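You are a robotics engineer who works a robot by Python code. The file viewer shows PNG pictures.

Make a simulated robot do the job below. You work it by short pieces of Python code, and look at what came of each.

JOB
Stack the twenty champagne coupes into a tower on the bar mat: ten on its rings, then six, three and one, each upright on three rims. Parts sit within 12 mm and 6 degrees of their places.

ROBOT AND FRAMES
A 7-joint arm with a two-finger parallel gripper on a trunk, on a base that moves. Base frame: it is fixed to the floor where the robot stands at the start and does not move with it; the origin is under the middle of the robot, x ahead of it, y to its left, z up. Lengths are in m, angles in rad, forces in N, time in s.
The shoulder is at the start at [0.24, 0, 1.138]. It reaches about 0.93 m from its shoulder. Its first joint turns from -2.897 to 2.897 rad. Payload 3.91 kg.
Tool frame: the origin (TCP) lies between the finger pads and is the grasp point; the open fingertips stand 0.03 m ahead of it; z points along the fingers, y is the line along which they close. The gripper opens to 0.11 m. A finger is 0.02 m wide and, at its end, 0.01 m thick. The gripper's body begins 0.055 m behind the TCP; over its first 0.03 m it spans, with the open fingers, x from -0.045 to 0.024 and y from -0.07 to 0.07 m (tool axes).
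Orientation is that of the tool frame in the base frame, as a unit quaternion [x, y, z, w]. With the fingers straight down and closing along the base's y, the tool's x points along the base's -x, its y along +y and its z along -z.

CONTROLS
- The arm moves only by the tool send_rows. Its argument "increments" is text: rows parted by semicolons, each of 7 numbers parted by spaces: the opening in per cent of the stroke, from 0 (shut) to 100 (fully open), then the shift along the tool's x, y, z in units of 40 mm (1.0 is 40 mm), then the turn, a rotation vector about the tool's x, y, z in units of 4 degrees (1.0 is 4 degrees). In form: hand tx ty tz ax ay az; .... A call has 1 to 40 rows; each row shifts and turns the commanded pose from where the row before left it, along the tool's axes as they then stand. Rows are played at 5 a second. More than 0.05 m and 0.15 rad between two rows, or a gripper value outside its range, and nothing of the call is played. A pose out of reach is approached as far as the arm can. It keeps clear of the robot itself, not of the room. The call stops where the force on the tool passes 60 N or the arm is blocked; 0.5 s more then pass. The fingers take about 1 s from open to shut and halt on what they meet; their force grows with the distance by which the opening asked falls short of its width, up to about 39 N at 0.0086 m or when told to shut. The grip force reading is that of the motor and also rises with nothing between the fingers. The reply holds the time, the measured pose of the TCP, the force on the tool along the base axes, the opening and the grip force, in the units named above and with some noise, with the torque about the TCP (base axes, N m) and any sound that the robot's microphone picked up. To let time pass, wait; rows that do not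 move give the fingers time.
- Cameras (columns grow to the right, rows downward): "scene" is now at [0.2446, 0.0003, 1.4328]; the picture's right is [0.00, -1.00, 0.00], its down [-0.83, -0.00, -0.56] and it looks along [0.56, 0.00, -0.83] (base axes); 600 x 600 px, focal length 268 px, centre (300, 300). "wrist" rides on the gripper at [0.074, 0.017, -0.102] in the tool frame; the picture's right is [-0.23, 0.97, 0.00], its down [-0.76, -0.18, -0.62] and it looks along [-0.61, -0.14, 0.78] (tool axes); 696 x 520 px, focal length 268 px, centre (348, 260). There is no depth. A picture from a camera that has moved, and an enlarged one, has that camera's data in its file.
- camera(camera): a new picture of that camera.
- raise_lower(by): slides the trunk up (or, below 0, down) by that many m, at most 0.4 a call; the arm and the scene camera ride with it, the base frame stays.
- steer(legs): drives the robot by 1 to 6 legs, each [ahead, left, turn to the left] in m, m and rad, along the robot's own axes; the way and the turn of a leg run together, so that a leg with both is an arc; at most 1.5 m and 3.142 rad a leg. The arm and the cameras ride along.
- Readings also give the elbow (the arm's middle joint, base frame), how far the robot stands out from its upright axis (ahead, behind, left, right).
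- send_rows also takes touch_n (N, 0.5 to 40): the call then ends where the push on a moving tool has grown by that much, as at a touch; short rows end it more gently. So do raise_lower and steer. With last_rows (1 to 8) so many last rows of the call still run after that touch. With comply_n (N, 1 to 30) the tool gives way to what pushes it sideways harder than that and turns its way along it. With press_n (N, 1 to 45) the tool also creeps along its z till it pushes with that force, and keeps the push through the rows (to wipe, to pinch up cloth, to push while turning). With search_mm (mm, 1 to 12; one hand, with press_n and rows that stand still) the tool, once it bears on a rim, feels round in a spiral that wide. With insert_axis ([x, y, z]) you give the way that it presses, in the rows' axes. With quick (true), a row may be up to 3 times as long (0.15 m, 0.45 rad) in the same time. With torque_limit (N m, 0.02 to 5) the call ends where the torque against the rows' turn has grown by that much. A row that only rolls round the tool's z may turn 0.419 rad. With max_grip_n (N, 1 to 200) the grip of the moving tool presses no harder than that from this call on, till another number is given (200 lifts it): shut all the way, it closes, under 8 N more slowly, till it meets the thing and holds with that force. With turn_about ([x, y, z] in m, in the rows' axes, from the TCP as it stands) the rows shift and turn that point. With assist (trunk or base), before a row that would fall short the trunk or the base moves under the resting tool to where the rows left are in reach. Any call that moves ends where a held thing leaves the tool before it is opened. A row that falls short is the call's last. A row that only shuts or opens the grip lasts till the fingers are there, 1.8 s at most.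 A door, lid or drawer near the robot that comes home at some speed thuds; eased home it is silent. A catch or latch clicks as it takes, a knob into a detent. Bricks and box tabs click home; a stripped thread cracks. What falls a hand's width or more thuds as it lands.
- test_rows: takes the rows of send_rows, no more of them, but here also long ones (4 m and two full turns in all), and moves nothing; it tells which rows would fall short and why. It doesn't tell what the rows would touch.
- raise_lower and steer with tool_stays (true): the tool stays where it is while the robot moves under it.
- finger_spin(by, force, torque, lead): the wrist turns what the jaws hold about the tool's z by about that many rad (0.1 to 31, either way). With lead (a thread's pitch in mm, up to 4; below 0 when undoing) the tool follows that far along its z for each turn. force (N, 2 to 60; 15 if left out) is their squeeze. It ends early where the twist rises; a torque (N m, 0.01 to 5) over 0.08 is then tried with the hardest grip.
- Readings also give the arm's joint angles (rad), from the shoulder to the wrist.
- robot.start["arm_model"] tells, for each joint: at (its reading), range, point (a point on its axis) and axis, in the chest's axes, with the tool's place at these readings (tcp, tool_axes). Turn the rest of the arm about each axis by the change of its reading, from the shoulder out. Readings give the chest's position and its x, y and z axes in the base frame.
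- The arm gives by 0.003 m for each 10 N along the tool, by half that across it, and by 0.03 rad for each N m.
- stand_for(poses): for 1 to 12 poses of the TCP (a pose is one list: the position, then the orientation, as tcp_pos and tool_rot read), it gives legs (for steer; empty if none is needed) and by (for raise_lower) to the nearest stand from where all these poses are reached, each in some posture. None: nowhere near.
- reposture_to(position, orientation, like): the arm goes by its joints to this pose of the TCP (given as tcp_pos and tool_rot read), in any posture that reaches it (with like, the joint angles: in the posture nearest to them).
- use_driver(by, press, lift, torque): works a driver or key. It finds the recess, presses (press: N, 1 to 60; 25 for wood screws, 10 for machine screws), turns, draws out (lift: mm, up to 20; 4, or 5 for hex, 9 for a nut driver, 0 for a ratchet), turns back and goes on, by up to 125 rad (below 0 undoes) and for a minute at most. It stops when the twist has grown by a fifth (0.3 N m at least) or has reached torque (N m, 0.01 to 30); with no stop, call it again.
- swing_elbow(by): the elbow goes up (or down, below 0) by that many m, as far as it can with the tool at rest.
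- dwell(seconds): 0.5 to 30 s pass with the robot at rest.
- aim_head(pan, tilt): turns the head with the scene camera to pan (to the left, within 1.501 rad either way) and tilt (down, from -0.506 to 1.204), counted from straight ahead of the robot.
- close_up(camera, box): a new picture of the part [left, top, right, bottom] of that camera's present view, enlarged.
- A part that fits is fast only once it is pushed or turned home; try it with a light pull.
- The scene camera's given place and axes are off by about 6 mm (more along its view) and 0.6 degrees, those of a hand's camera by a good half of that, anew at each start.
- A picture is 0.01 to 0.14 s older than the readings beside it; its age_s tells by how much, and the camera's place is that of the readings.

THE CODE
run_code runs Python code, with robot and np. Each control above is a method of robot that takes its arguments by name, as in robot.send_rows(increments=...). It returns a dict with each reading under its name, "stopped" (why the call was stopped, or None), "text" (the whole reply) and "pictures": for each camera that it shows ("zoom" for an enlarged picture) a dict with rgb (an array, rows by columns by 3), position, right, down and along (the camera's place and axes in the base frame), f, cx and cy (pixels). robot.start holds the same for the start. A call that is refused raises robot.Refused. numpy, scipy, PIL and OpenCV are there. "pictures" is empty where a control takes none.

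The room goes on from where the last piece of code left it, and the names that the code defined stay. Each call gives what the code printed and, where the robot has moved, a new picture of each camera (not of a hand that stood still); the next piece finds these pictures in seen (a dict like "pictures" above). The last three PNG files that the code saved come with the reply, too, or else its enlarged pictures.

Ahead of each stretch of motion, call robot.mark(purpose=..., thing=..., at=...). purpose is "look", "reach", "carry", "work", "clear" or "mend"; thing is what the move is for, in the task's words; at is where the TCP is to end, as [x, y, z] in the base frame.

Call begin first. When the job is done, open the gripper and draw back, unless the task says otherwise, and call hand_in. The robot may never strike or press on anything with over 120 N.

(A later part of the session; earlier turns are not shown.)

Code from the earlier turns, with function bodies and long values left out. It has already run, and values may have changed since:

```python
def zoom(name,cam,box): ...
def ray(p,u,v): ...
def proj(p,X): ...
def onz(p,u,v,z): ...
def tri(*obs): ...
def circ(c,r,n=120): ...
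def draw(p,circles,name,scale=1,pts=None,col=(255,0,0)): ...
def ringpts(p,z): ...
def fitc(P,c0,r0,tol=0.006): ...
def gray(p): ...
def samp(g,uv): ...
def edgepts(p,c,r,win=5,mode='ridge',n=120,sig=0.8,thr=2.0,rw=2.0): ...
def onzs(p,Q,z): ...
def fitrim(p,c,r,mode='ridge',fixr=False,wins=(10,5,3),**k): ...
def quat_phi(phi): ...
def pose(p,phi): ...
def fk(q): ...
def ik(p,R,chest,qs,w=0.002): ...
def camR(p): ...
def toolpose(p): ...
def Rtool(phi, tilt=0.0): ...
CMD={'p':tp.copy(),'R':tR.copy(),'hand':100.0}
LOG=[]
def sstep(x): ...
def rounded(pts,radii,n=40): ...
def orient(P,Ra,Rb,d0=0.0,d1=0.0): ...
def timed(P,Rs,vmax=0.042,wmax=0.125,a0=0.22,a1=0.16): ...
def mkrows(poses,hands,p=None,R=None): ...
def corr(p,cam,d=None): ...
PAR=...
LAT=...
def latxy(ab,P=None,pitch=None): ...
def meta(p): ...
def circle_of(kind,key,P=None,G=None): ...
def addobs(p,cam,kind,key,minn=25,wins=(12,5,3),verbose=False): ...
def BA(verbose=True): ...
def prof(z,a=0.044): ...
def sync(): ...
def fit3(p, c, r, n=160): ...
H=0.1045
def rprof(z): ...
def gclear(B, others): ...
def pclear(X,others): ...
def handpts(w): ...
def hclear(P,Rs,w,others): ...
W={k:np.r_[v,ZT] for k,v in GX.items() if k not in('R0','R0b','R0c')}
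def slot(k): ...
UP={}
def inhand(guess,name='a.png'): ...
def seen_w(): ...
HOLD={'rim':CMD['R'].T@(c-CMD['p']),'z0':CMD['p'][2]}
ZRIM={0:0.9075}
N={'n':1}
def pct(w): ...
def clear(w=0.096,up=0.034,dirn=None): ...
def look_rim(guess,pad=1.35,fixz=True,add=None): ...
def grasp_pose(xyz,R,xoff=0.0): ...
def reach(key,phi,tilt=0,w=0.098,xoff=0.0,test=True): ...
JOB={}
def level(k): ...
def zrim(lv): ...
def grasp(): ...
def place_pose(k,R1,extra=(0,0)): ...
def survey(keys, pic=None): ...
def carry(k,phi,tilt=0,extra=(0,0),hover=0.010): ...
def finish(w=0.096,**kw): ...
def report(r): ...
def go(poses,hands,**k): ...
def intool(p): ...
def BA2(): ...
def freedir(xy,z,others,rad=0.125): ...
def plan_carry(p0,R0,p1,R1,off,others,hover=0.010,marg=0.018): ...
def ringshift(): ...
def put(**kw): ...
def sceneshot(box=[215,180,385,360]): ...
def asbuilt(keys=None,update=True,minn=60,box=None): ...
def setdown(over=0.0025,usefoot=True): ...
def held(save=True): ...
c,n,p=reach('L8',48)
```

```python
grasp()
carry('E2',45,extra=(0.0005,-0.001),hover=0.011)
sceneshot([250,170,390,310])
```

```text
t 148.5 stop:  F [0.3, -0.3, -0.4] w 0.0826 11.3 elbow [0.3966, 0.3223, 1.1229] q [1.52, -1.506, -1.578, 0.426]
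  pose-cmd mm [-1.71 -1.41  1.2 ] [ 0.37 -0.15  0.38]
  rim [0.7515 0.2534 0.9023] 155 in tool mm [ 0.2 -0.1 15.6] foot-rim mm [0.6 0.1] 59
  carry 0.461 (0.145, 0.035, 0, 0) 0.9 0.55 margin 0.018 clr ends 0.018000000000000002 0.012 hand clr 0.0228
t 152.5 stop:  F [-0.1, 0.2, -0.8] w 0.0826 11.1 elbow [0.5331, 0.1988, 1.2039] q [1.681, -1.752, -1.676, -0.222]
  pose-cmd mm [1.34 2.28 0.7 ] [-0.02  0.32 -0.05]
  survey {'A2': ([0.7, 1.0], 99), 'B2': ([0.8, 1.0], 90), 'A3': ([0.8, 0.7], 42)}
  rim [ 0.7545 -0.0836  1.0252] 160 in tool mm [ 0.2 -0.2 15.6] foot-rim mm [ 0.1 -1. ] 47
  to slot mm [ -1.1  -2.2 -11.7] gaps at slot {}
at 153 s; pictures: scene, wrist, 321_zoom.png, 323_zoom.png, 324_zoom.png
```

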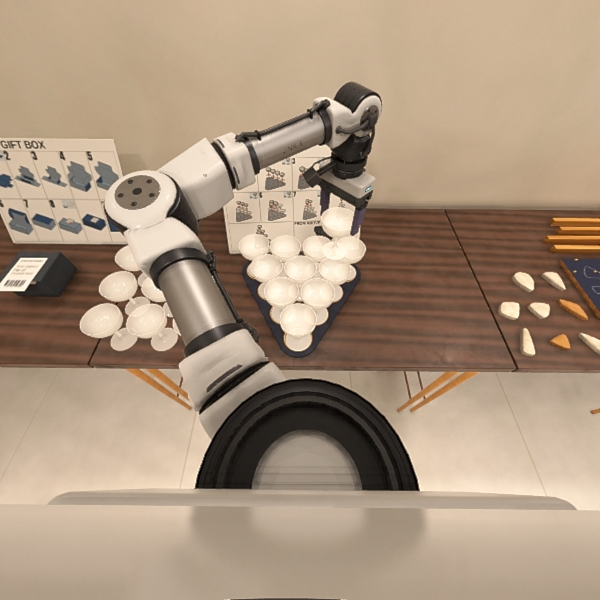

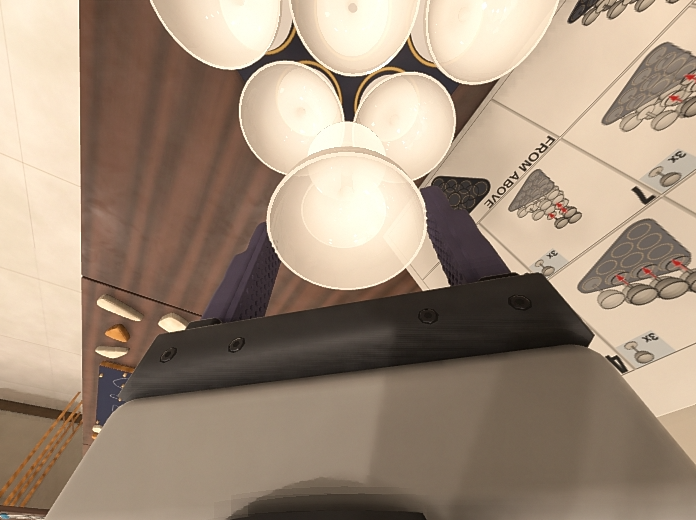

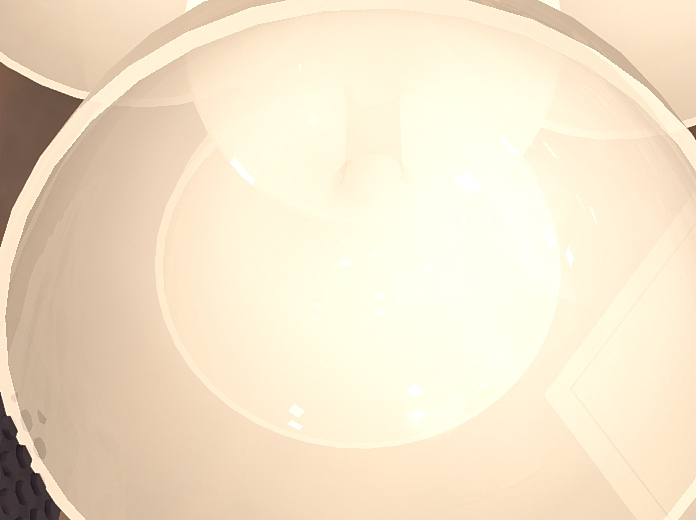

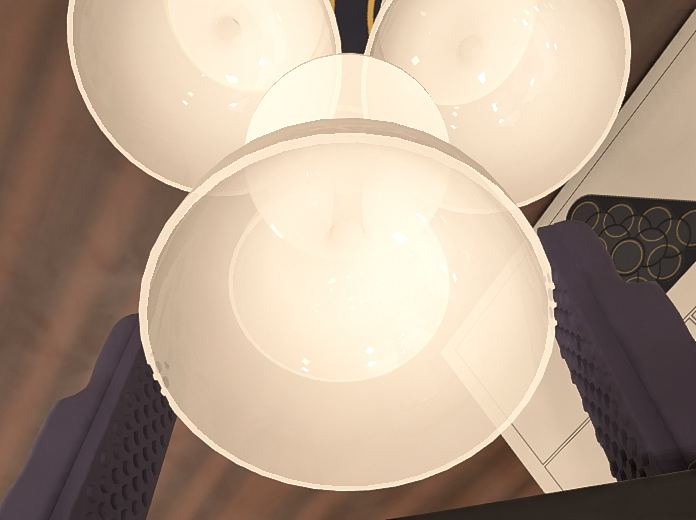

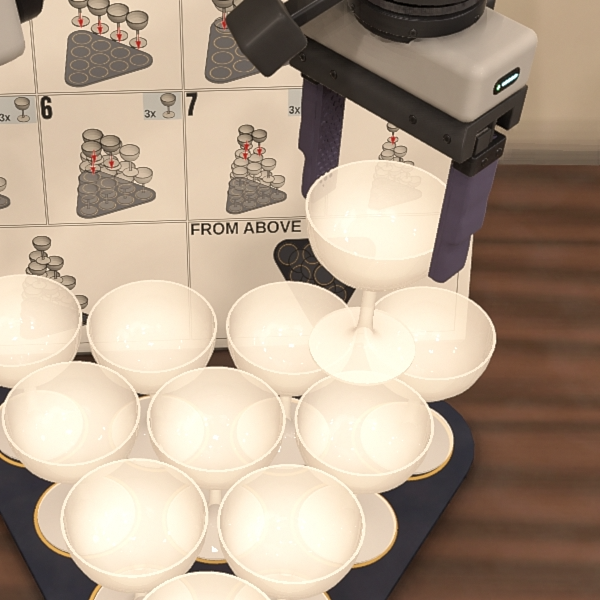

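```python
ok,dz=setdown(over=0.004)
print(ok,dz)
asbuilt(['A2','A3','B2','B1','A1'],box=[270,190,380,300])
```

```text
t 154.2 stop: stopped in row 6: the force on the tool changed by as much as was aske F [0.3, 0.2, -1.7] w 0.0826 11.6 elbow [0.5354, 0.199, 1.1967] q [1.688, -1.737, -1.663, -0.227]
  pose-cmd mm [ 0.2  -2.41  4.39] [ 0.02 -0.11 -0.12]
  rim [ 0.7542 -0.0869  1.0144] 159 in tool mm [ 0.2 -0.2 15.5] foot-rim mm [-0.  -1.2] 35
  set E2 rim-slot mm [ 1.3 -2.1  0.9] touched True
True 0.0009157941497310862
  as built (mm off slot) {'A2': ([1.8, -1.2], 97), 'A3': ([0.8, -1.8], 64), 'B2': ([-0.3, -1.2], 90), 'B1': ([-0.9, -0.2], 120), 'A1': ([-0.5, 0.1], 118)}
at 154 s; pictures: scene, wrist, 329_zoom.png, 331_zoom.png
```

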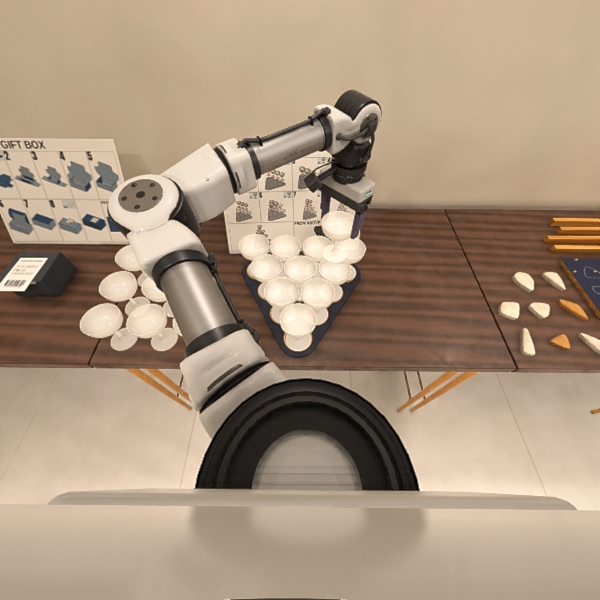

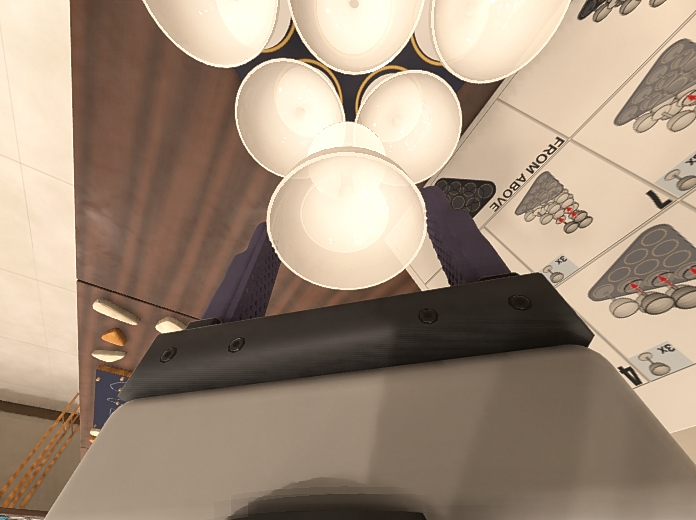

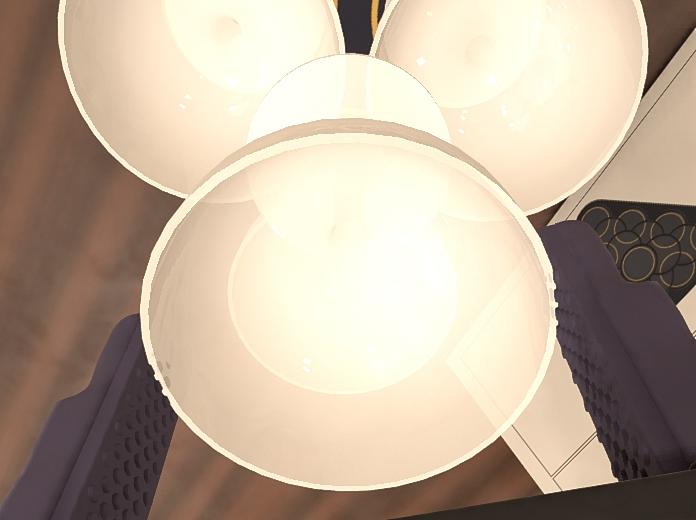

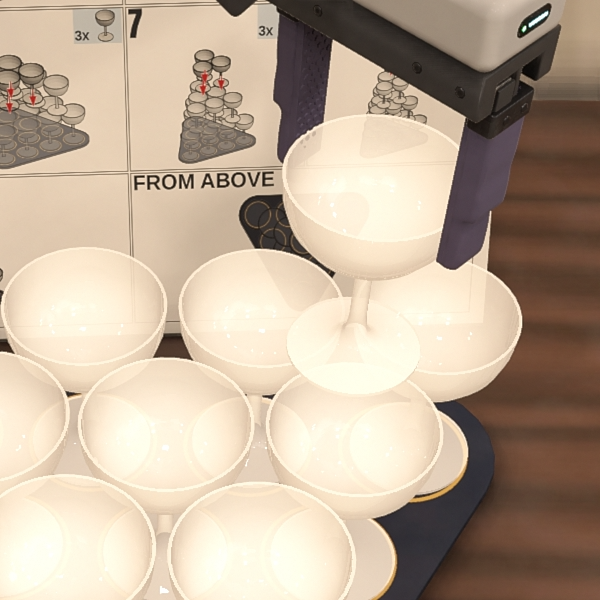

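```python
ZRIM[1]=1.014
finish()
c,n,p=reach('L5',45)
asbuilt(['E2','A2','A3','B2'])
grasp()
carry('E1',38,extra=(0.0003,-0.0003))
```

```text
t 156.0 stop:  F [0.1, 0.4, 0.0] w 0.0954 0.0 elbow [0.5383, 0.1933, 1.2076] q [1.66, -1.773, -1.716, -0.22]
  pose-cmd mm [-0.67  0.63 -0.28] [-0.03  0.02 -0.03]
  seen rim [ 0.7533 -0.0867  1.0148] 160 off mm [-0.9  0.1  0.4]
  placed E2 [ 0.9 -2. ]
  reach 0.394 (0.03, 0.035, 0.15) min clr 0.0148 clr at grasp [0.0198]
t 159.2 stop:  F [0.2, 0.8, 0.0] w 0.0954 0.1 elbow [0.3038, 0.3588, 1.127] q [1.881, -1.557, -1.637, 0.389]
  pose-cmd mm [-0.38  1.48 -0.85] [-0.12  0.11  0.28]
  seen rim [0.65   0.2544 0.9022] 160 off mm [0.3 2.9 0.1]
  as built (mm off slot) {'E2': ([0.9, -2.4], 105), 'A2': ([1.9, -1.2], 97), 'A3': ([0.9, -1.8], 70), 'B2': ([-0.3, -1.2], 90)}
t 161.8 stop:  F [-0.2, 0.4, 0.0] w 0.0807 11.2 elbow [0.2997, 0.3562, 1.1153] q [1.881, -1.508, -1.595, 0.403]
  pose-cmd mm [-1.49 -0.62 -0.04] [-0.25 -0.37 -0.17]
  rim [0.6487 0.2537 0.9017] 134 in tool mm [-0.1 -0.1 15.4] foot-rim mm [ 0.5 -0.5] 56
  carry 0.353 (0.145, 0.035, 0.6, 1.2) 0.9 0.9 margin 0.018 clr ends 0.015 0.009000000000000001 hand clr 0.0196
t 165.4 stop:  F [0.3, -0.2, -0.6] w 0.0806 10.1 elbow [0.4998, 0.2501, 1.1895] q [1.693, -1.724, -1.712, 0.058]
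  pose-cmd mm [ 1.95 -1.22 -0.61] [ 0.26  0.11 -0.11]
  survey {'A1': ([0.8, 0.2], 89), 'B1': ([0.4, 0.2], 83)}
  rim [0.7578 0.0037 1.023 ] 113 in tool mm [-0.1 -0.2 15.9] foot-rim mm [-0.2 -0. ] 45
  to slot mm [-2.  -0.8 -9. ] gaps at slot {'E2': 6.6}
at 165 s; pictures: scene, wrist, 354_zoom.png, 355_zoom.png, 357_zoom.png
```

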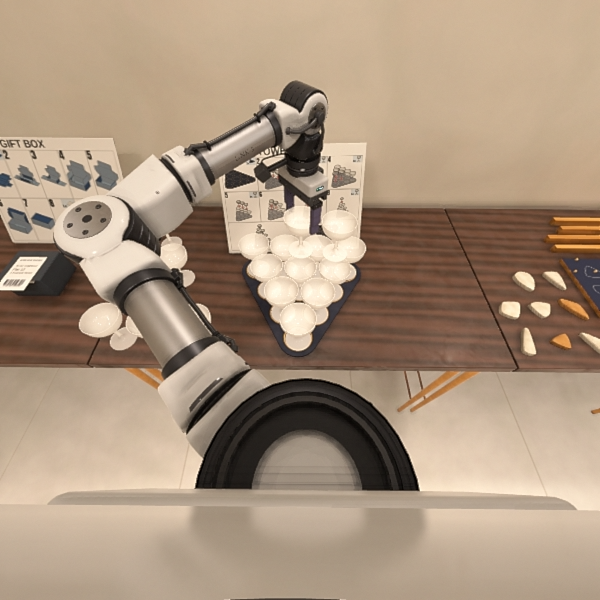

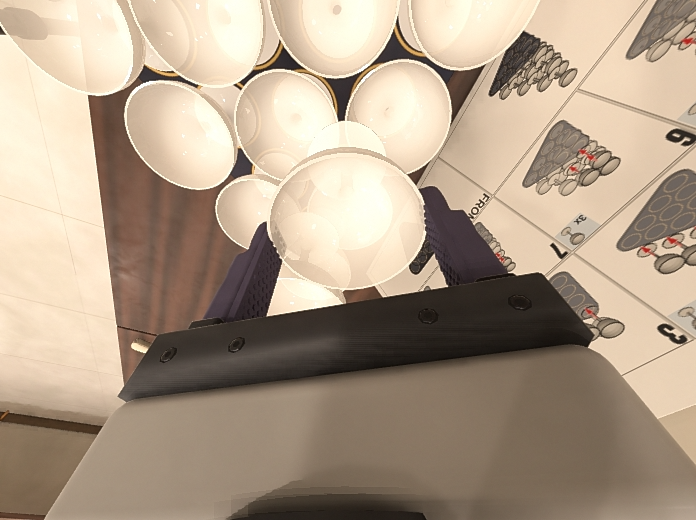

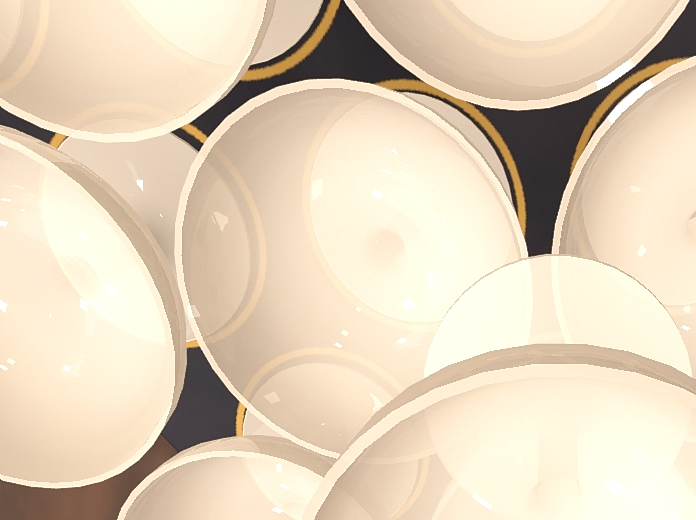

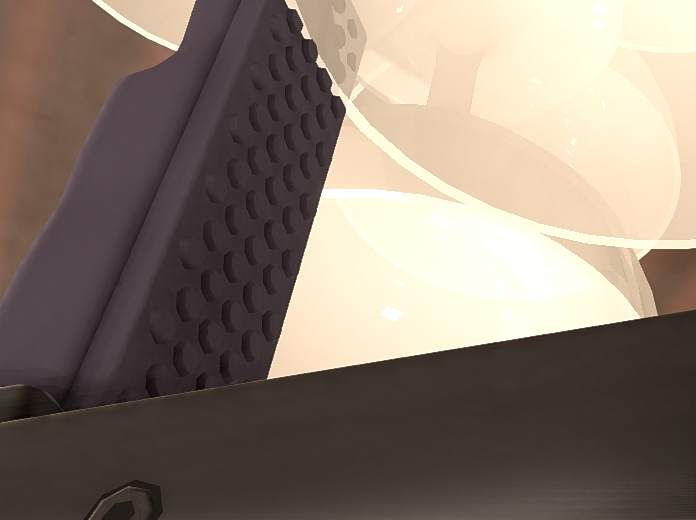

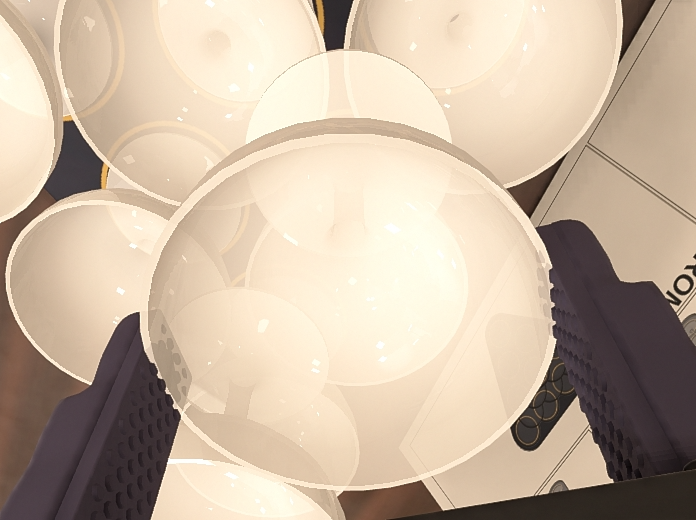

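```python
put()
c,n,p=reach('L2',52)
asbuilt(['E2','E1','A1','B1','B2','C0','C1'])
grasp()
carry('F1',86,extra=(-0.0003,-0.001))
sceneshot([230,180,390,340])
```

```text
t 167.3 stop: stopped in row 7: the force on the tool changed by as much as was aske F [-0.1, -0.8, 0.9] w 0.0806 10.5 elbow [0.4972, 0.2497, 1.1887] q [1.707, -1.716, -1.691, 0.052]
  pose-cmd mm [1.51 0.79 3.27] [-0.2   0.05 -0.02]
  rim [0.7578 0.0039 1.015 ] 124 in tool mm [-0.1 -0.2 15.7] foot-rim mm [-0.3 -0.4] 42
  set E1 rim-slot mm [2.3 0.6 1. ] touched True
t 169.2 stop:  F [0.1, 0.0, -0.1] w 0.0957 0.1 elbow [0.4996, 0.2472, 1.2009] q [1.679, -1.754, -1.742, 0.059]
  pose-cmd mm [-1.22 -0.82 -1.76] [0.09 0.1  0.05]
  seen rim [0.7555 0.0048 1.0139] 130 off mm [-2.2  1.  -1.1]
  placed E1 [1.2 1.1]
  reach 0.36 (0.03, 0.02, 0.15) min clr 0.0148 clr at grasp [0.0173]
t 172.3 stop:  F [0.6, 0.3, -0.5] w 0.0957 0.1 elbow [0.2033, 0.3588, 1.1198] q [2.171, -1.552, -1.651, 0.258]
  pose-cmd mm [-1.16  0.7   0.22] [-0.19 -0.27  0.2 ]
  seen rim [0.5499 0.2539 0.9009] 160 off mm [ 0.1  2.4 -1.2]
  as built (mm off slot) {'E2': ([0.6, -2.2], 102), 'E1': ([-0.1, 0.7], 91), 'A1': ([-0.7, 0.2], 69), 'B1': ([-0.9, -0.1], 90), 'B2': ([-0.3, -1.1], 89), 'C0': ([0.0, -0.7], 120), 'C1': ([-0.6, -1.4], 119)}
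t 175.0 stop:  F [-0.5, -0.1, 0.0] w 0.0824 10.8 elbow [0.2076, 0.3585, 1.106] q [2.162, -1.48, -1.627, 0.271]
  pose-cmd mm [ 0.45 -0.57  0.52] [ 0.26  0.15 -0.17]
  rim [0.5503 0.2535 0.9015] 160 in tool mm [ 0.1 -0.1 14.9] foot-rim mm [ 0.4 -0.4] 55
  carry 0.388 (0.125, 0.035, 0.6, 0.6) 0.9 0.9 margin 0.018 clr ends 0.019 0.008 hand clr 0.0192
t 178.9 stop:  F [-0.8, 0.0, -1.8] w 0.0824 11.0 elbow [0.4759, 0.2604, 1.2258] q [1.997, -1.82, -1.602, -1.009]
  pose-cmd mm [0.55 0.04 0.54] [ 0.   -0.15 -0.14]
  survey {'B1': ([0.3, 1.3], 51), 'B2': ([0.4, 1.5], 36), 'C1': ([0.7, 1.3], 96)}
  rim [ 0.6761 -0.0394  1.025 ] 134 in tool mm [ 0.3 -0.1 14.4] foot-rim mm [ 1.9 -0.5] 25
  to slot mm [  1.6  -0.1 -11. ] gaps at slot {'E2': 6.0, 'E1': 5.6}
at 179 s; pictures: scene, wrist, 386_zoom.png, 388_zoom.png, 389_zoom.png
```

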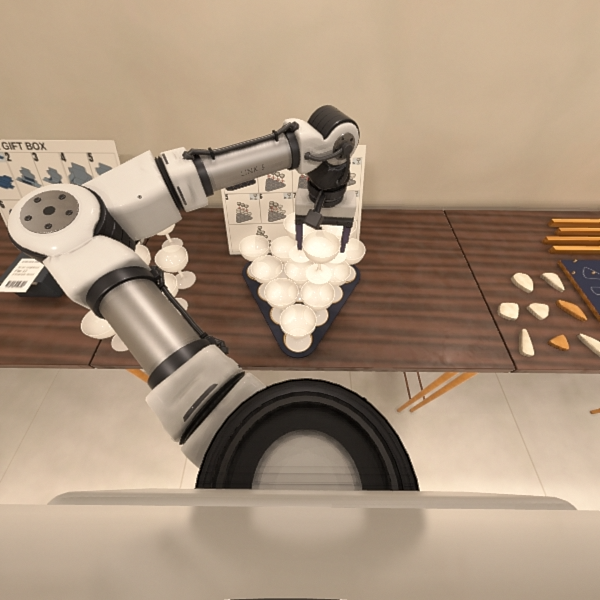

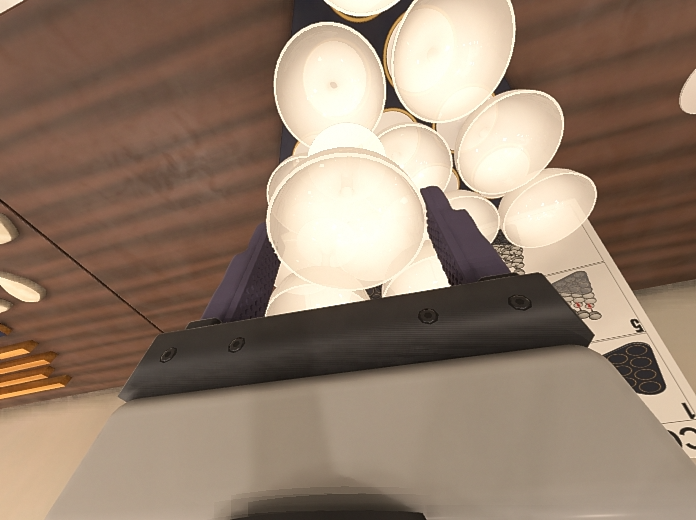

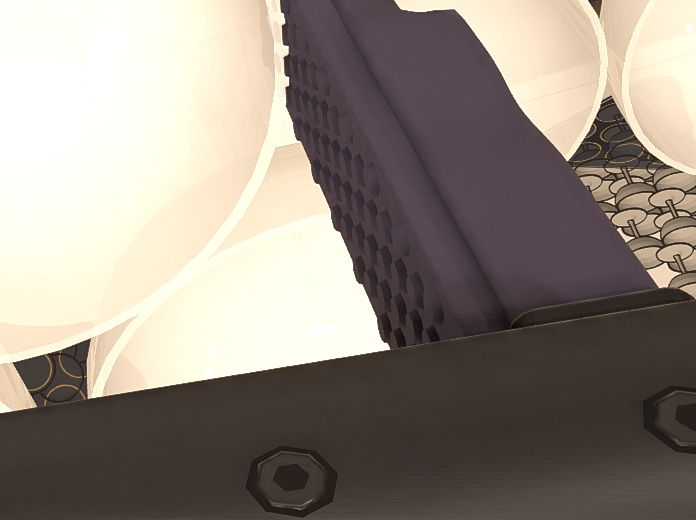

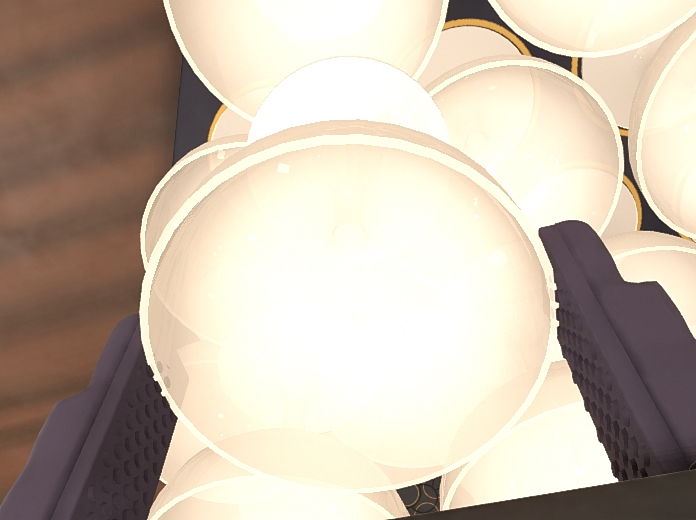

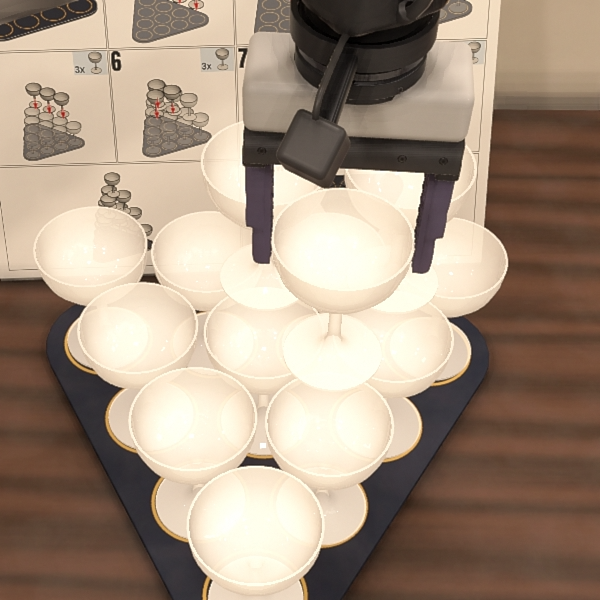

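```python
def finish(w=0.096,**kw):
    k=JOB['slot']; lv=level(k); c0=JOB['c']
    clear(w,**kw); c,n,p=look_rim(c0)
    W[k]=np.r_[(c[:2]+c0[:2])/2,zrim(lv)-H]; print('  placed',k,((W[k][:2]-slot(k)[:2])*1000).round(1))
    assert n>75 and np.linalg.norm(c-c0)<0.005,'placed coupe moved'
put()
c,n,p=reach('L7',45)
asbuilt(['E2','E1','F1','B0','C0','C1','D0'])
grasp()
carry('F0',30,extra=(-0.0004,0.0002))
sceneshot([230,180,390,340])
```

```text
t 180.7 stop: stopped in row 7: the force on the tool changed by as much as was aske F [-0.5, -0.7, 0.0] w 0.0824 10.9 elbow [0.4782, 0.2596, 1.2209] q [2.0, -1.799, -1.592, -1.007]
  pose-cmd mm [0.06 1.36 3.59] [0.07 0.02 0.  ]
  rim [ 0.6782 -0.037   1.0151] 149 in tool mm [ 0.2 -0.2 14.4] foot-rim mm [ 1.7 -0.3] 42
  set F1 rim-slot mm [0.2 1.5 1.1] touched True
t 182.4 stop:  F [-0.6, 0.2, 0.8] w 0.0954 0.1 elbow [0.4739, 0.2595, 1.2333] q [1.969, -1.854, -1.644, -0.997]
  pose-cmd mm [ 0.09 -1.88  0.89] [ 0.06 -0.01 -0.07]
  seen rim [ 0.6783 -0.0392  1.0159] 136 off mm [ 0.1 -2.2  0.8]
  placed F1 [0.3 0.4]
  reach 0.448 (0.05, 0.02, 0.15) min clr 0.0148 clr at grasp [0.0198]
t 186.1 stop:  F [-0.5, -0.1, -0.3] w 0.0954 0.2 elbow [0.3865, 0.3327, 1.1325] q [1.276, -1.541, -1.621, 0.754]
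  pose-cmd mm [-3.64  1.25 -1.8 ] [-0.26 -0.02  0.5 ]
  seen rim [0.7498 0.3586 0.903 ] 160 off mm [0.3 2.  0.8]
  as built (mm off slot) {'E2': ([0.7, -2.4], 87), 'E1': ([-0.1, 0.7], 76), 'F1': ([0.0, -1.5], 76), 'B0': ([-0.1, -0.5], 110), 'C0': ([0.0, -0.7], 118), 'C1': ([-0.5, -1.5], 94), 'D0': ([-1.7, -0.9], 117)}
t 188.7 stop:  F [0.9, 0.1, 0.1] w 0.0806 10.7 elbow [0.3887, 0.3268, 1.1195] q [1.262, -1.503, -1.592, 0.77]
  pose-cmd mm [-0.12  0.3  -2.36] [ 0.25  0.03 -0.16]
  rim [0.75   0.3587 0.9004] 137 in tool mm [-0.4 -0.1 15.2] foot-rim mm [ 0.4 -0.4] 61
  carry 0.379 (0.035, 0.06, 0.25, 1.2) 0.9 0.9 margin 0.018 clr ends 0.017 0.007 hand clr 0.0206
t 192.2 stop:  F [-0.3, 0.2, -0.8] w 0.0805 10.7 elbow [0.4243, 0.3052, 1.2085] q [1.965, -1.812, -1.66, 0.176]
  pose-cmd mm [ 2.   -0.74  2.71] [-0.08  0.32 -0.04]
  survey {'B0': ([1.0, 0.1], 90), 'C0': ([0.8, 0.0], 78)}
  rim [0.6811 0.0507 1.0271] 97 in tool mm [-0.3 -0.2 14.8] foot-rim mm [-0.6 -1.5] 39
  to slot mm [ -0.8  -1.1 -13.1] gaps at slot {'E1': 4.6, 'F1': 6.3}
at 192 s; pictures: scene, wrist, 418_zoom.png, 420_zoom.png, 421_zoom.png
```

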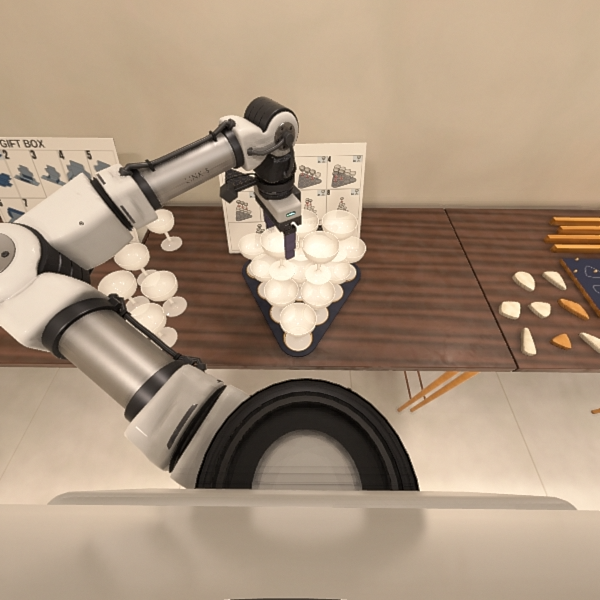

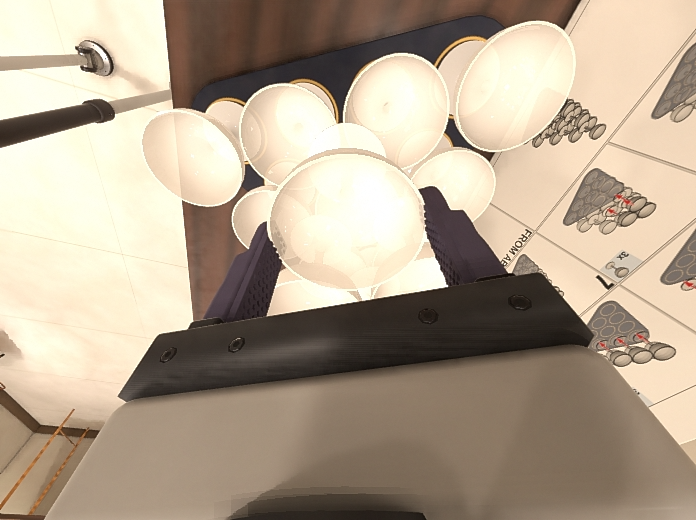

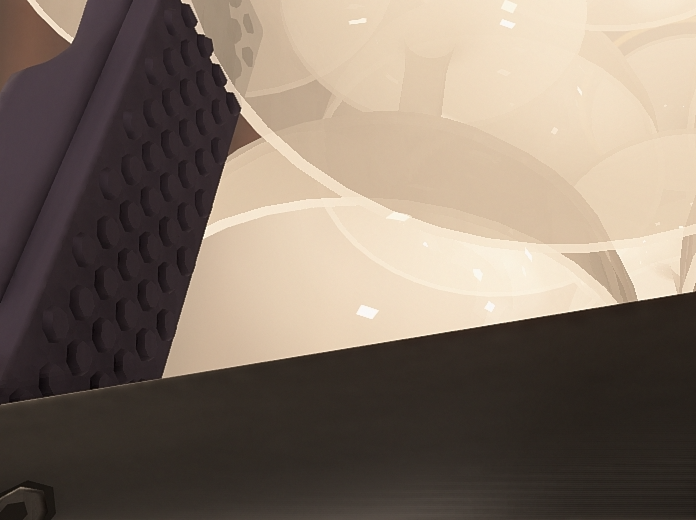

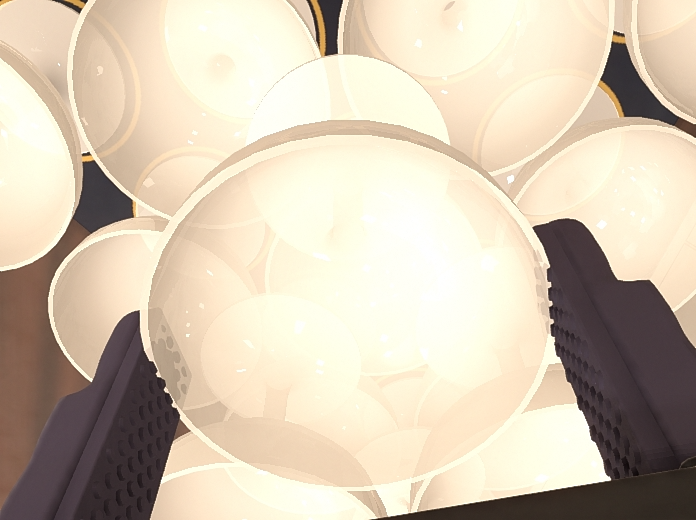

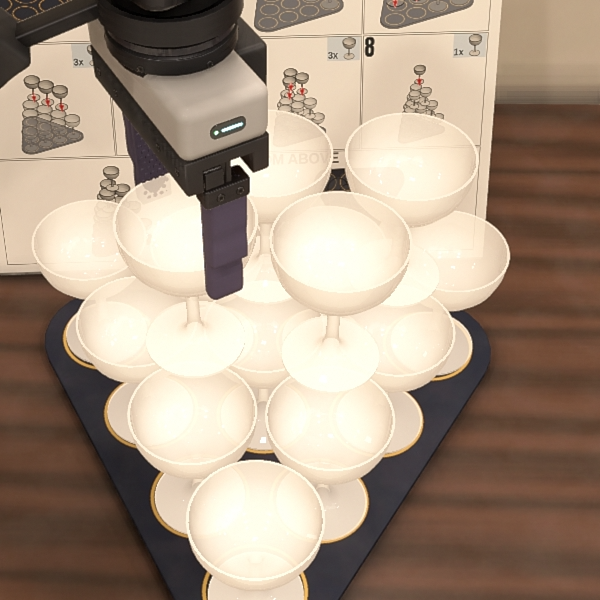

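```python
w=corr(seen['wrist'],'wrist')
print('foot',onz(w,95,58,0.0),onz(w,170,97,0.0))
for z in (0.2,0.4,0.6,0.8,1.0): print(z,onz(w,0,135,z),onz(w,0,62,z))
zoom('st','wrist',[0,0,260,200])
zoom('st2','scene',[0,330,260,590])
```

```text
foot [-0.1624 -0.157   0.    ] [ 0.0709 -0.2069  0.    ]
0.2 [-0.3764 -0.4271  0.2   ] [-0.2809 -0.1959  0.2   ]
0.4 [-0.1573 -0.3102  0.4   ] [-0.082  -0.1279  0.4   ]
0.6 [ 0.0619 -0.1932  0.6   ] [ 0.1169 -0.0599  0.6   ]
0.8 [ 0.281  -0.0763  0.8   ] [0.3159 0.0081 0.8   ]
1.0 [0.5001 0.0406 1.    ] [0.5148 0.0762 1.    ]
at 192 s; pictures: 423_zoom.png, 424_zoom.png
```

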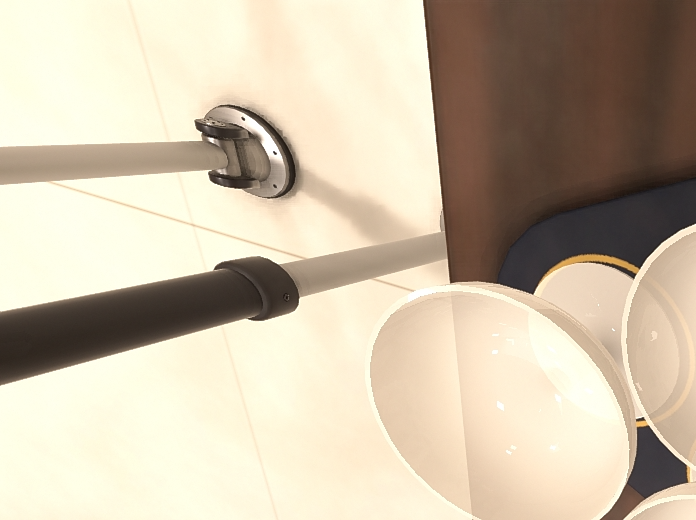

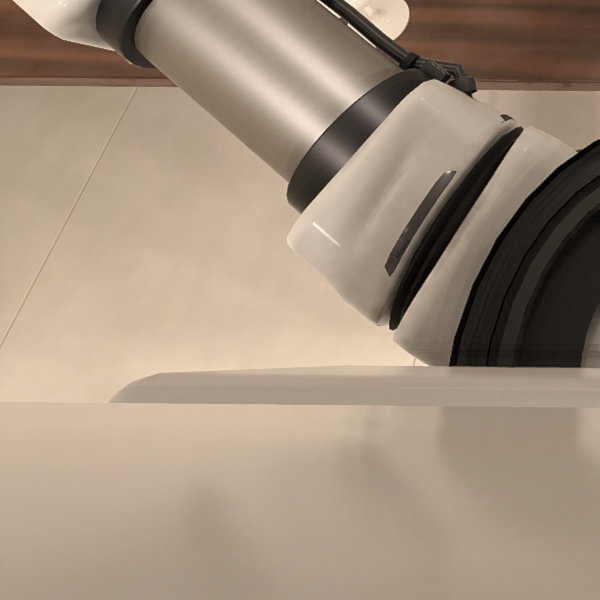

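```python
put()
c,n,p=reach('L4',128)
asbuilt(['E2','E1','F1','F0','A0','C0','C1','D0'])
grasp()
carry('E0',146,extra=(0.0003,0.0003))
sceneshot([220,180,380,340])
```

```text
t 194.2 stop: stopped in row 7: the force on the tool changed by as much as was aske F [0.3, 0.0, -0.7] w 0.0805 10.2 elbow [0.4248, 0.3032, 1.2065] q [1.976, -1.799, -1.637, 0.173]
  pose-cmd mm [-1.49 -0.18  3.62] [-0.01  0.01  0.1 ]
  rim [0.6797 0.0502 1.0151] 109 in tool mm [-0.3 -0.2 14.8] foot-rim mm [-0.4 -1.5] 43
  set F0 rim-slot mm [-0.9  0.7  1.1] touched True
t 196.0 stop:  F [0.3, 0.2, -0.3] w 0.0956 0.1 elbow [0.4235, 0.2989, 1.218] q [1.946, -1.854, -1.689, 0.18]
  pose-cmd mm [-0.    0.35 -0.47] [ 0.   -0.11 -0.15]
  seen rim [0.6794 0.0502 1.0148] 115 off mm [-0.3  0.  -0.3]
  placed F0 [-1.   0.7]
  reach 0.363 (0.05, 0.035, 0.15) min clr 0.0148 clr at grasp [0.0172]
t 200.3 stop:  F [0.9, 0.4, 0.4] w 0.0956 0.1 elbow [0.2858, 0.3546, 1.1767] q [1.641, -1.67, -1.503, -0.763]
  pose-cmd mm [-0.64  0.04  1.78] [ 0.08  0.21 -0.08]
  seen rim [0.65   0.3596 0.9036] 160 off mm [0.4 3.2 1.5]
  as built (mm off slot) {'E2': ([0.8, -2.3], 83), 'E1': ([-0.0, 0.7], 77), 'F1': ([-0.0, -1.5], 79), 'F0': ([-0.8, -0.8], 80), 'A0': ([1.0, -0.7], 82), 'C0': ([0.1, -0.7], 93), 'C1': ([-0.6, -1.4], 92), 'D0': ([-1.7, -0.8], 116)}
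t 202.9 stop:  F [-0.4, 1.3, -0.3] w 0.0829 10.8 elbow [0.2916, 0.3587, 1.1615] q [1.635, -1.635, -1.459, -0.761]
  pose-cmd mm [ 1.05 -0.92 -1.27] [ 0.02 -0.38 -0.04]
  rim [0.6513 0.3589 0.902 ] 159 in tool mm [-0.3 -0.1 15.4] foot-rim mm [0.5 0.1] 60
  carry 0.351 (np.float64(0.112), 0.035, 0.6, 0.6) 0.9 0.9 margin 0.018 clr ends 0.018000000000000002 0.006 hand clr 0.0178
t 206.5 stop:  F [-0.4, -0.1, -0.8] w 0.0825 10.8 elbow [0.4497, 0.2785, 1.2408] q [1.651, -1.862, -1.562, -1.607]
  pose-cmd mm [0.52 1.53 0.36] [-0.08  0.42  0.25]
  survey {'A1': ([0.4, 3.2], 45), 'B0': ([0.5, 3.4], 62), 'E1': ([0.8, 3.4], 80), 'F0': ([0.8, 3.7], 50)}
  rim [0.7599 0.0949 1.0239] 160 in tool mm [-0.5 -0.1 15.8] foot-rim mm [-0.4  0.1] 31
  to slot mm [-1.6 -3.4 -9.9] gaps at slot {'E1': 4.2, 'F0': 6.1}
at 207 s; pictures: scene, wrist, 452_zoom.png, 454_zoom.png, 455_zoom.png
```

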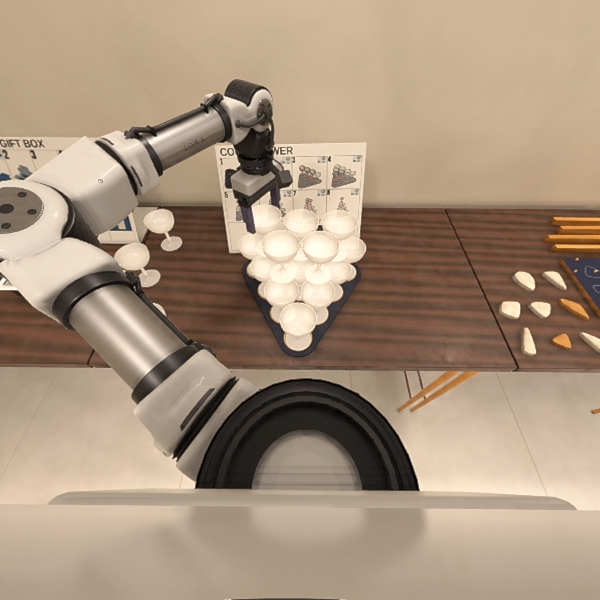

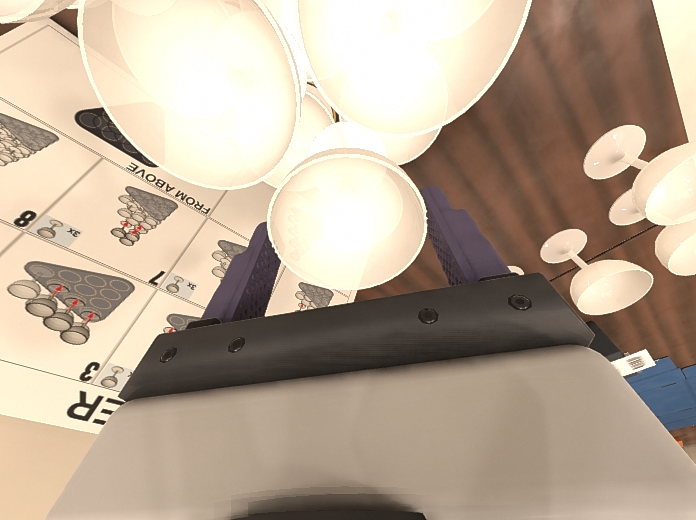

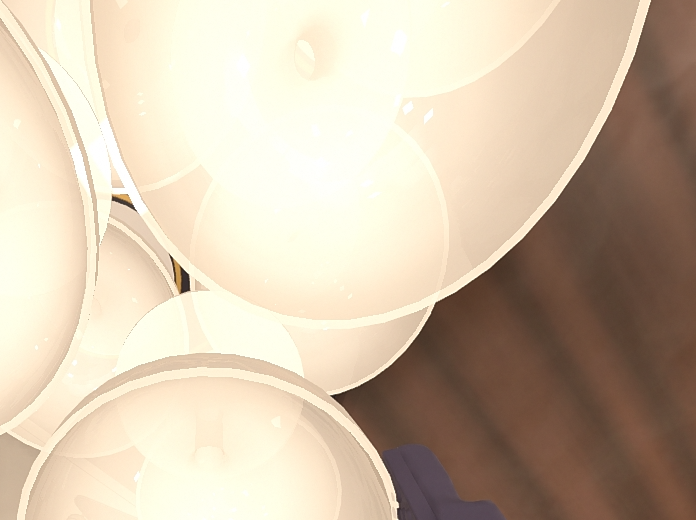

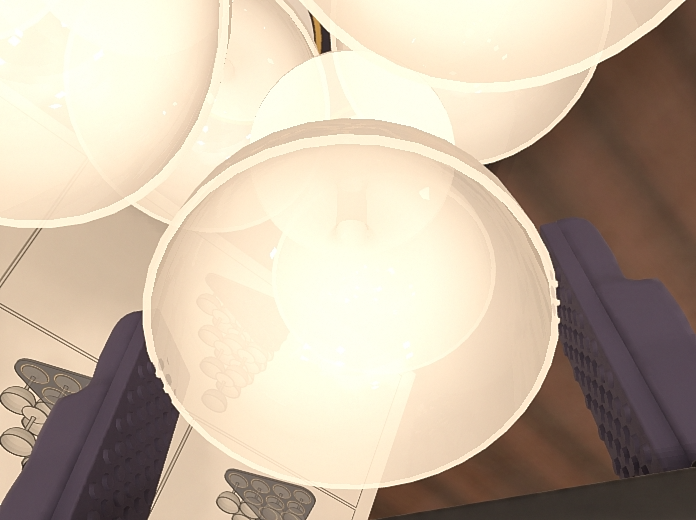

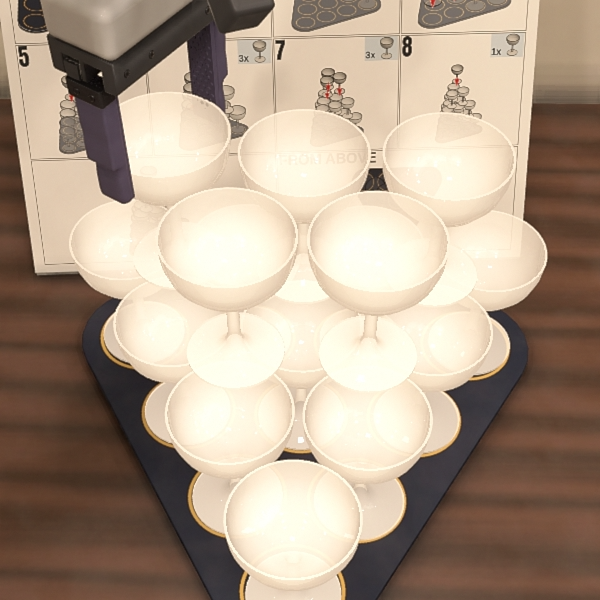

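```python
def bias(R):
    phi=np.degrees(np.arctan2(R[1,1],R[0,1]))%360
    return np.array([0.0006,0.0004+np.clip((phi-35)/111,0,1)*0.0027])
def place_pose(k,R1,extra=(0,0)):
    s=slot(k); return np.r_[s[:2]+extra,zrim(level(k))]-R1@HOLD['rim']
def carry(k,phi,tilt=0,extra=(0,0),hover=0.010):
    R1=Rtool(phi,tilt); p1=place_pose(k,R1,extra); b=np.r_[bias(R1),0]
    oth=[v+(b if (j in LAT or j in UP) else np.array([0,0.0022,0])) for j,v in W.items()]
    ps=plan_carry(CMD['p'],CMD['R'],p1+b,R1,CMD['R']@HOLD['rim']-[0,0,H],oth,hover=hover)
    t=robot.test_rows(increments=mkrows(ps,0))['text']
    if t!='every row is in reach': raise RuntimeError(t)
    robot.mark(purpose='carry',thing='champagne coupe %d'%N['n'],at=(p1+b).tolist())
    r=go(ps,0); sync(); assert r['stopped'] is None
    JOB.update(slot=k,R1=R1,extra=np.array(extra,float))
    tg=slot(k)[:2]+extra
    nb=[j for j in W if (j in LAT or j in UP) and level(j) in (level(k),level(k)-1) and np.linalg.norm(W[j][:2]-tg)<0.1]
    sv=survey(nb)
    c,t,f,p=held(); JOB.update(c=c,f=f,sv=sv); HOLD['rim']=t
    print('  to slot mm',((np.r_[tg,zrim(level(k))]-c)*1000).round(1),'gaps at slot',{j:round(float(np.linalg.norm(W[j][:2]-tg)-0.0834)*1000,1) for j in nb if level(j)==level(k)})
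def setdown(over=0.0025,usefoot=False):
    k=JOB['slot']; c=JOB['c']; f=JOB['f']; sv=JOB['sv']; lv=level(k)
    sh=[v[0][:2]-W[j][:2] for j,v in sv.items() if v[1]>=35]
    sh=(np.sum(sh,0)+0.5*bias(JOB['R1']))/(len(sh)+0.5) if sh else bias(JOB['R1']); assert np.linalg.norm(sh)<0.0048,sh
    JOB['sh']=sh
    cc=c[:2] if not usefoot or f is None or np.linalg.norm(f[:2]-c[:2])>0.004 else 0.5*c[:2]+0.5*f[:2]
    d=np.r_[slot(k)[:2]+JOB['extra']+sh-cc,0]; g=c[2]-zrim(lv); assert np.linalg.norm(d)<0.007 and 0.002<g<0.024,(d,g)
    z1=max(g-0.0025,0.001); fr=np.array([.3,.7,1.0]) if g<0.014 else np.array([.13,.36,.62,.85,1.0])
    zs=list(z1*fr)+list(np.arange(z1+0.001,g+over+1e-4,0.001))
    ps=[(CMD['p']+d*min(1,(i+1)/3)-[0,0,z],CMD['R']) for i,z in enumerate(zs)]
    r=go(ps,0,touch_n=2.0); sync(); c,t,f,p=held()
    print('  set',k,'rim-slot mm',((c-np.r_[slot(k)[:2]+sh,zrim(lv)])*1000).round(1),'touched',r['stopped'] is not None)
    JOB.update(c=c,f=f,touched=r['stopped'] is not None)
    return r['stopped'] is not None,c[2]-zrim(lv)
def finish(w=0.096,**kw):
    k=JOB['slot']; lv=level(k); c0=JOB['c']
    clear(w,**kw); c,n,p=look_rim(c0)
    W[k]=np.r_[(c[:2]+c0[:2])/2-JOB['sh'],zrim(lv)-H]; print('  placed',k,((W[k][:2]-slot(k)[:2])*1000).round(1))
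    assert n>75 and np.linalg.norm(c-c0)<0.005,'placed coupe moved'
ZRIM[1]=1.0145
for k in W:
    if k[0]=='L': W[k][1]+=0.002
JOB['extra']=np.array([0.0003,0.0007])
put()
c,n,p=reach('L1',132)
asbuilt(['E2','E1','E0','F1','F0','C0','C1','D0'])
grasp()
carry('G0',90,extra=(-0.001,-0.001))
sceneshot([220,180,380,340])
```

```text
t 208.6 stop: stopped in row 8: the force on the tool changed by as much as was aske F [-1.2, -0.7, 0.7] w 0.0825 10.8 elbow [0.4479, 0.2806, 1.2344] q [1.662, -1.848, -1.552, -1.611]
  pose-cmd mm [-0.06  0.36  2.37] [ 0.01 -0.19 -0.08]
  rim [0.759  0.0956 1.0145] 160 in tool mm [-0.4 -0.1 15.7] foot-rim mm [-0.1  0.2] 26
  set E0 rim-slot mm [0.3 1.  0. ] touched True
t 210.2 stop:  F [0.1, -0.6, 0.9] w 0.0956 0.0 elbow [0.4459, 0.2725, 1.2474] q [1.632, -1.883, -1.607, -1.599]
  pose-cmd mm [-1.22 -0.83  0.07] [-0.04  0.1   0.06]
  seen rim [0.7565 0.0944 1.0146] 158 off mm [-2.4 -1.2  0.1]
  placed E0 [-0.9  0.4]
  reach 0.391 (0.05, 0.035, 0.15) min clr 0.0148 clr at grasp [0.0209]
t 213.4 stop:  F [-0.3, -0.4, -0.1] w 0.0956 0.0 elbow [0.1898, 0.3573, 1.1661] q [1.904, -1.651, -1.518, -0.822]
  pose-cmd mm [ 0.5   1.5  -1.75] [-0.09  0.16 -0.12]
  seen rim [0.5496 0.3602 0.9012] 160 off mm [-0.1  2.  -0.9]
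  as built (mm off slot) {'E2': ([0.1, -2.1], 90), 'E1': ([-0.8, 0.8], 83), 'E0': ([-1.3, 1.0], 83), 'F1': ([-0.7, -1.4], 77), 'F0': ([-1.4, -0.8], 77), 'C0': ([0.1, -0.6], 94), 'C1': ([-0.6, -1.3], 92), 'D0': ([-1.7, -0.7], 119)}
t 216.0 stop:  F [0.1, -0.5, 0.7] w 0.0816 11.0 elbow [0.1893, 0.3596, 1.1525] q [1.906, -1.597, -1.485, -0.824]
  pose-cmd mm [ 1.01 -0.36  1.35] [-0.15 -0.46 -0.09]
  rim [0.5504 0.3596 0.9026] 155 in tool mm [ 0.4 -0.2 14.9] foot-rim mm [0.6 0.2] 57
  carry 0.411 (0.09, 0.035, 0.6, 1.2) 0.9 0.9 margin 0.018 clr ends 0.022 0.006 hand clr 0.0235
t 219.8 stop:  F [0.1, -0.3, -2.1] w 0.0816 9.8 elbow [0.3984, 0.3099, 1.2451] q [2.236, -1.908, -1.531, -1.065]
  pose-cmd mm [ 1.99 -0.19 -2.72] [-0.04  0.16  0.31]
  survey {'C0': ([-0.2, 1.3], 52), 'C1': ([-0.0, 1.7], 43), 'D0': ([0.3, 1.5], 95)}
  rim [0.6028 0.0083 1.0217] 122 in tool mm [ 0.2 -0.2 15. ] foot-rim mm [0.2 0.4] 45
  to slot mm [-0.7 -1.6 -7.2] gaps at slot {'F1': 5.1, 'F0': 4.4}
at 220 s; pictures: scene, wrist, 484_zoom.png, 486_zoom.png, 487_zoom.png
```

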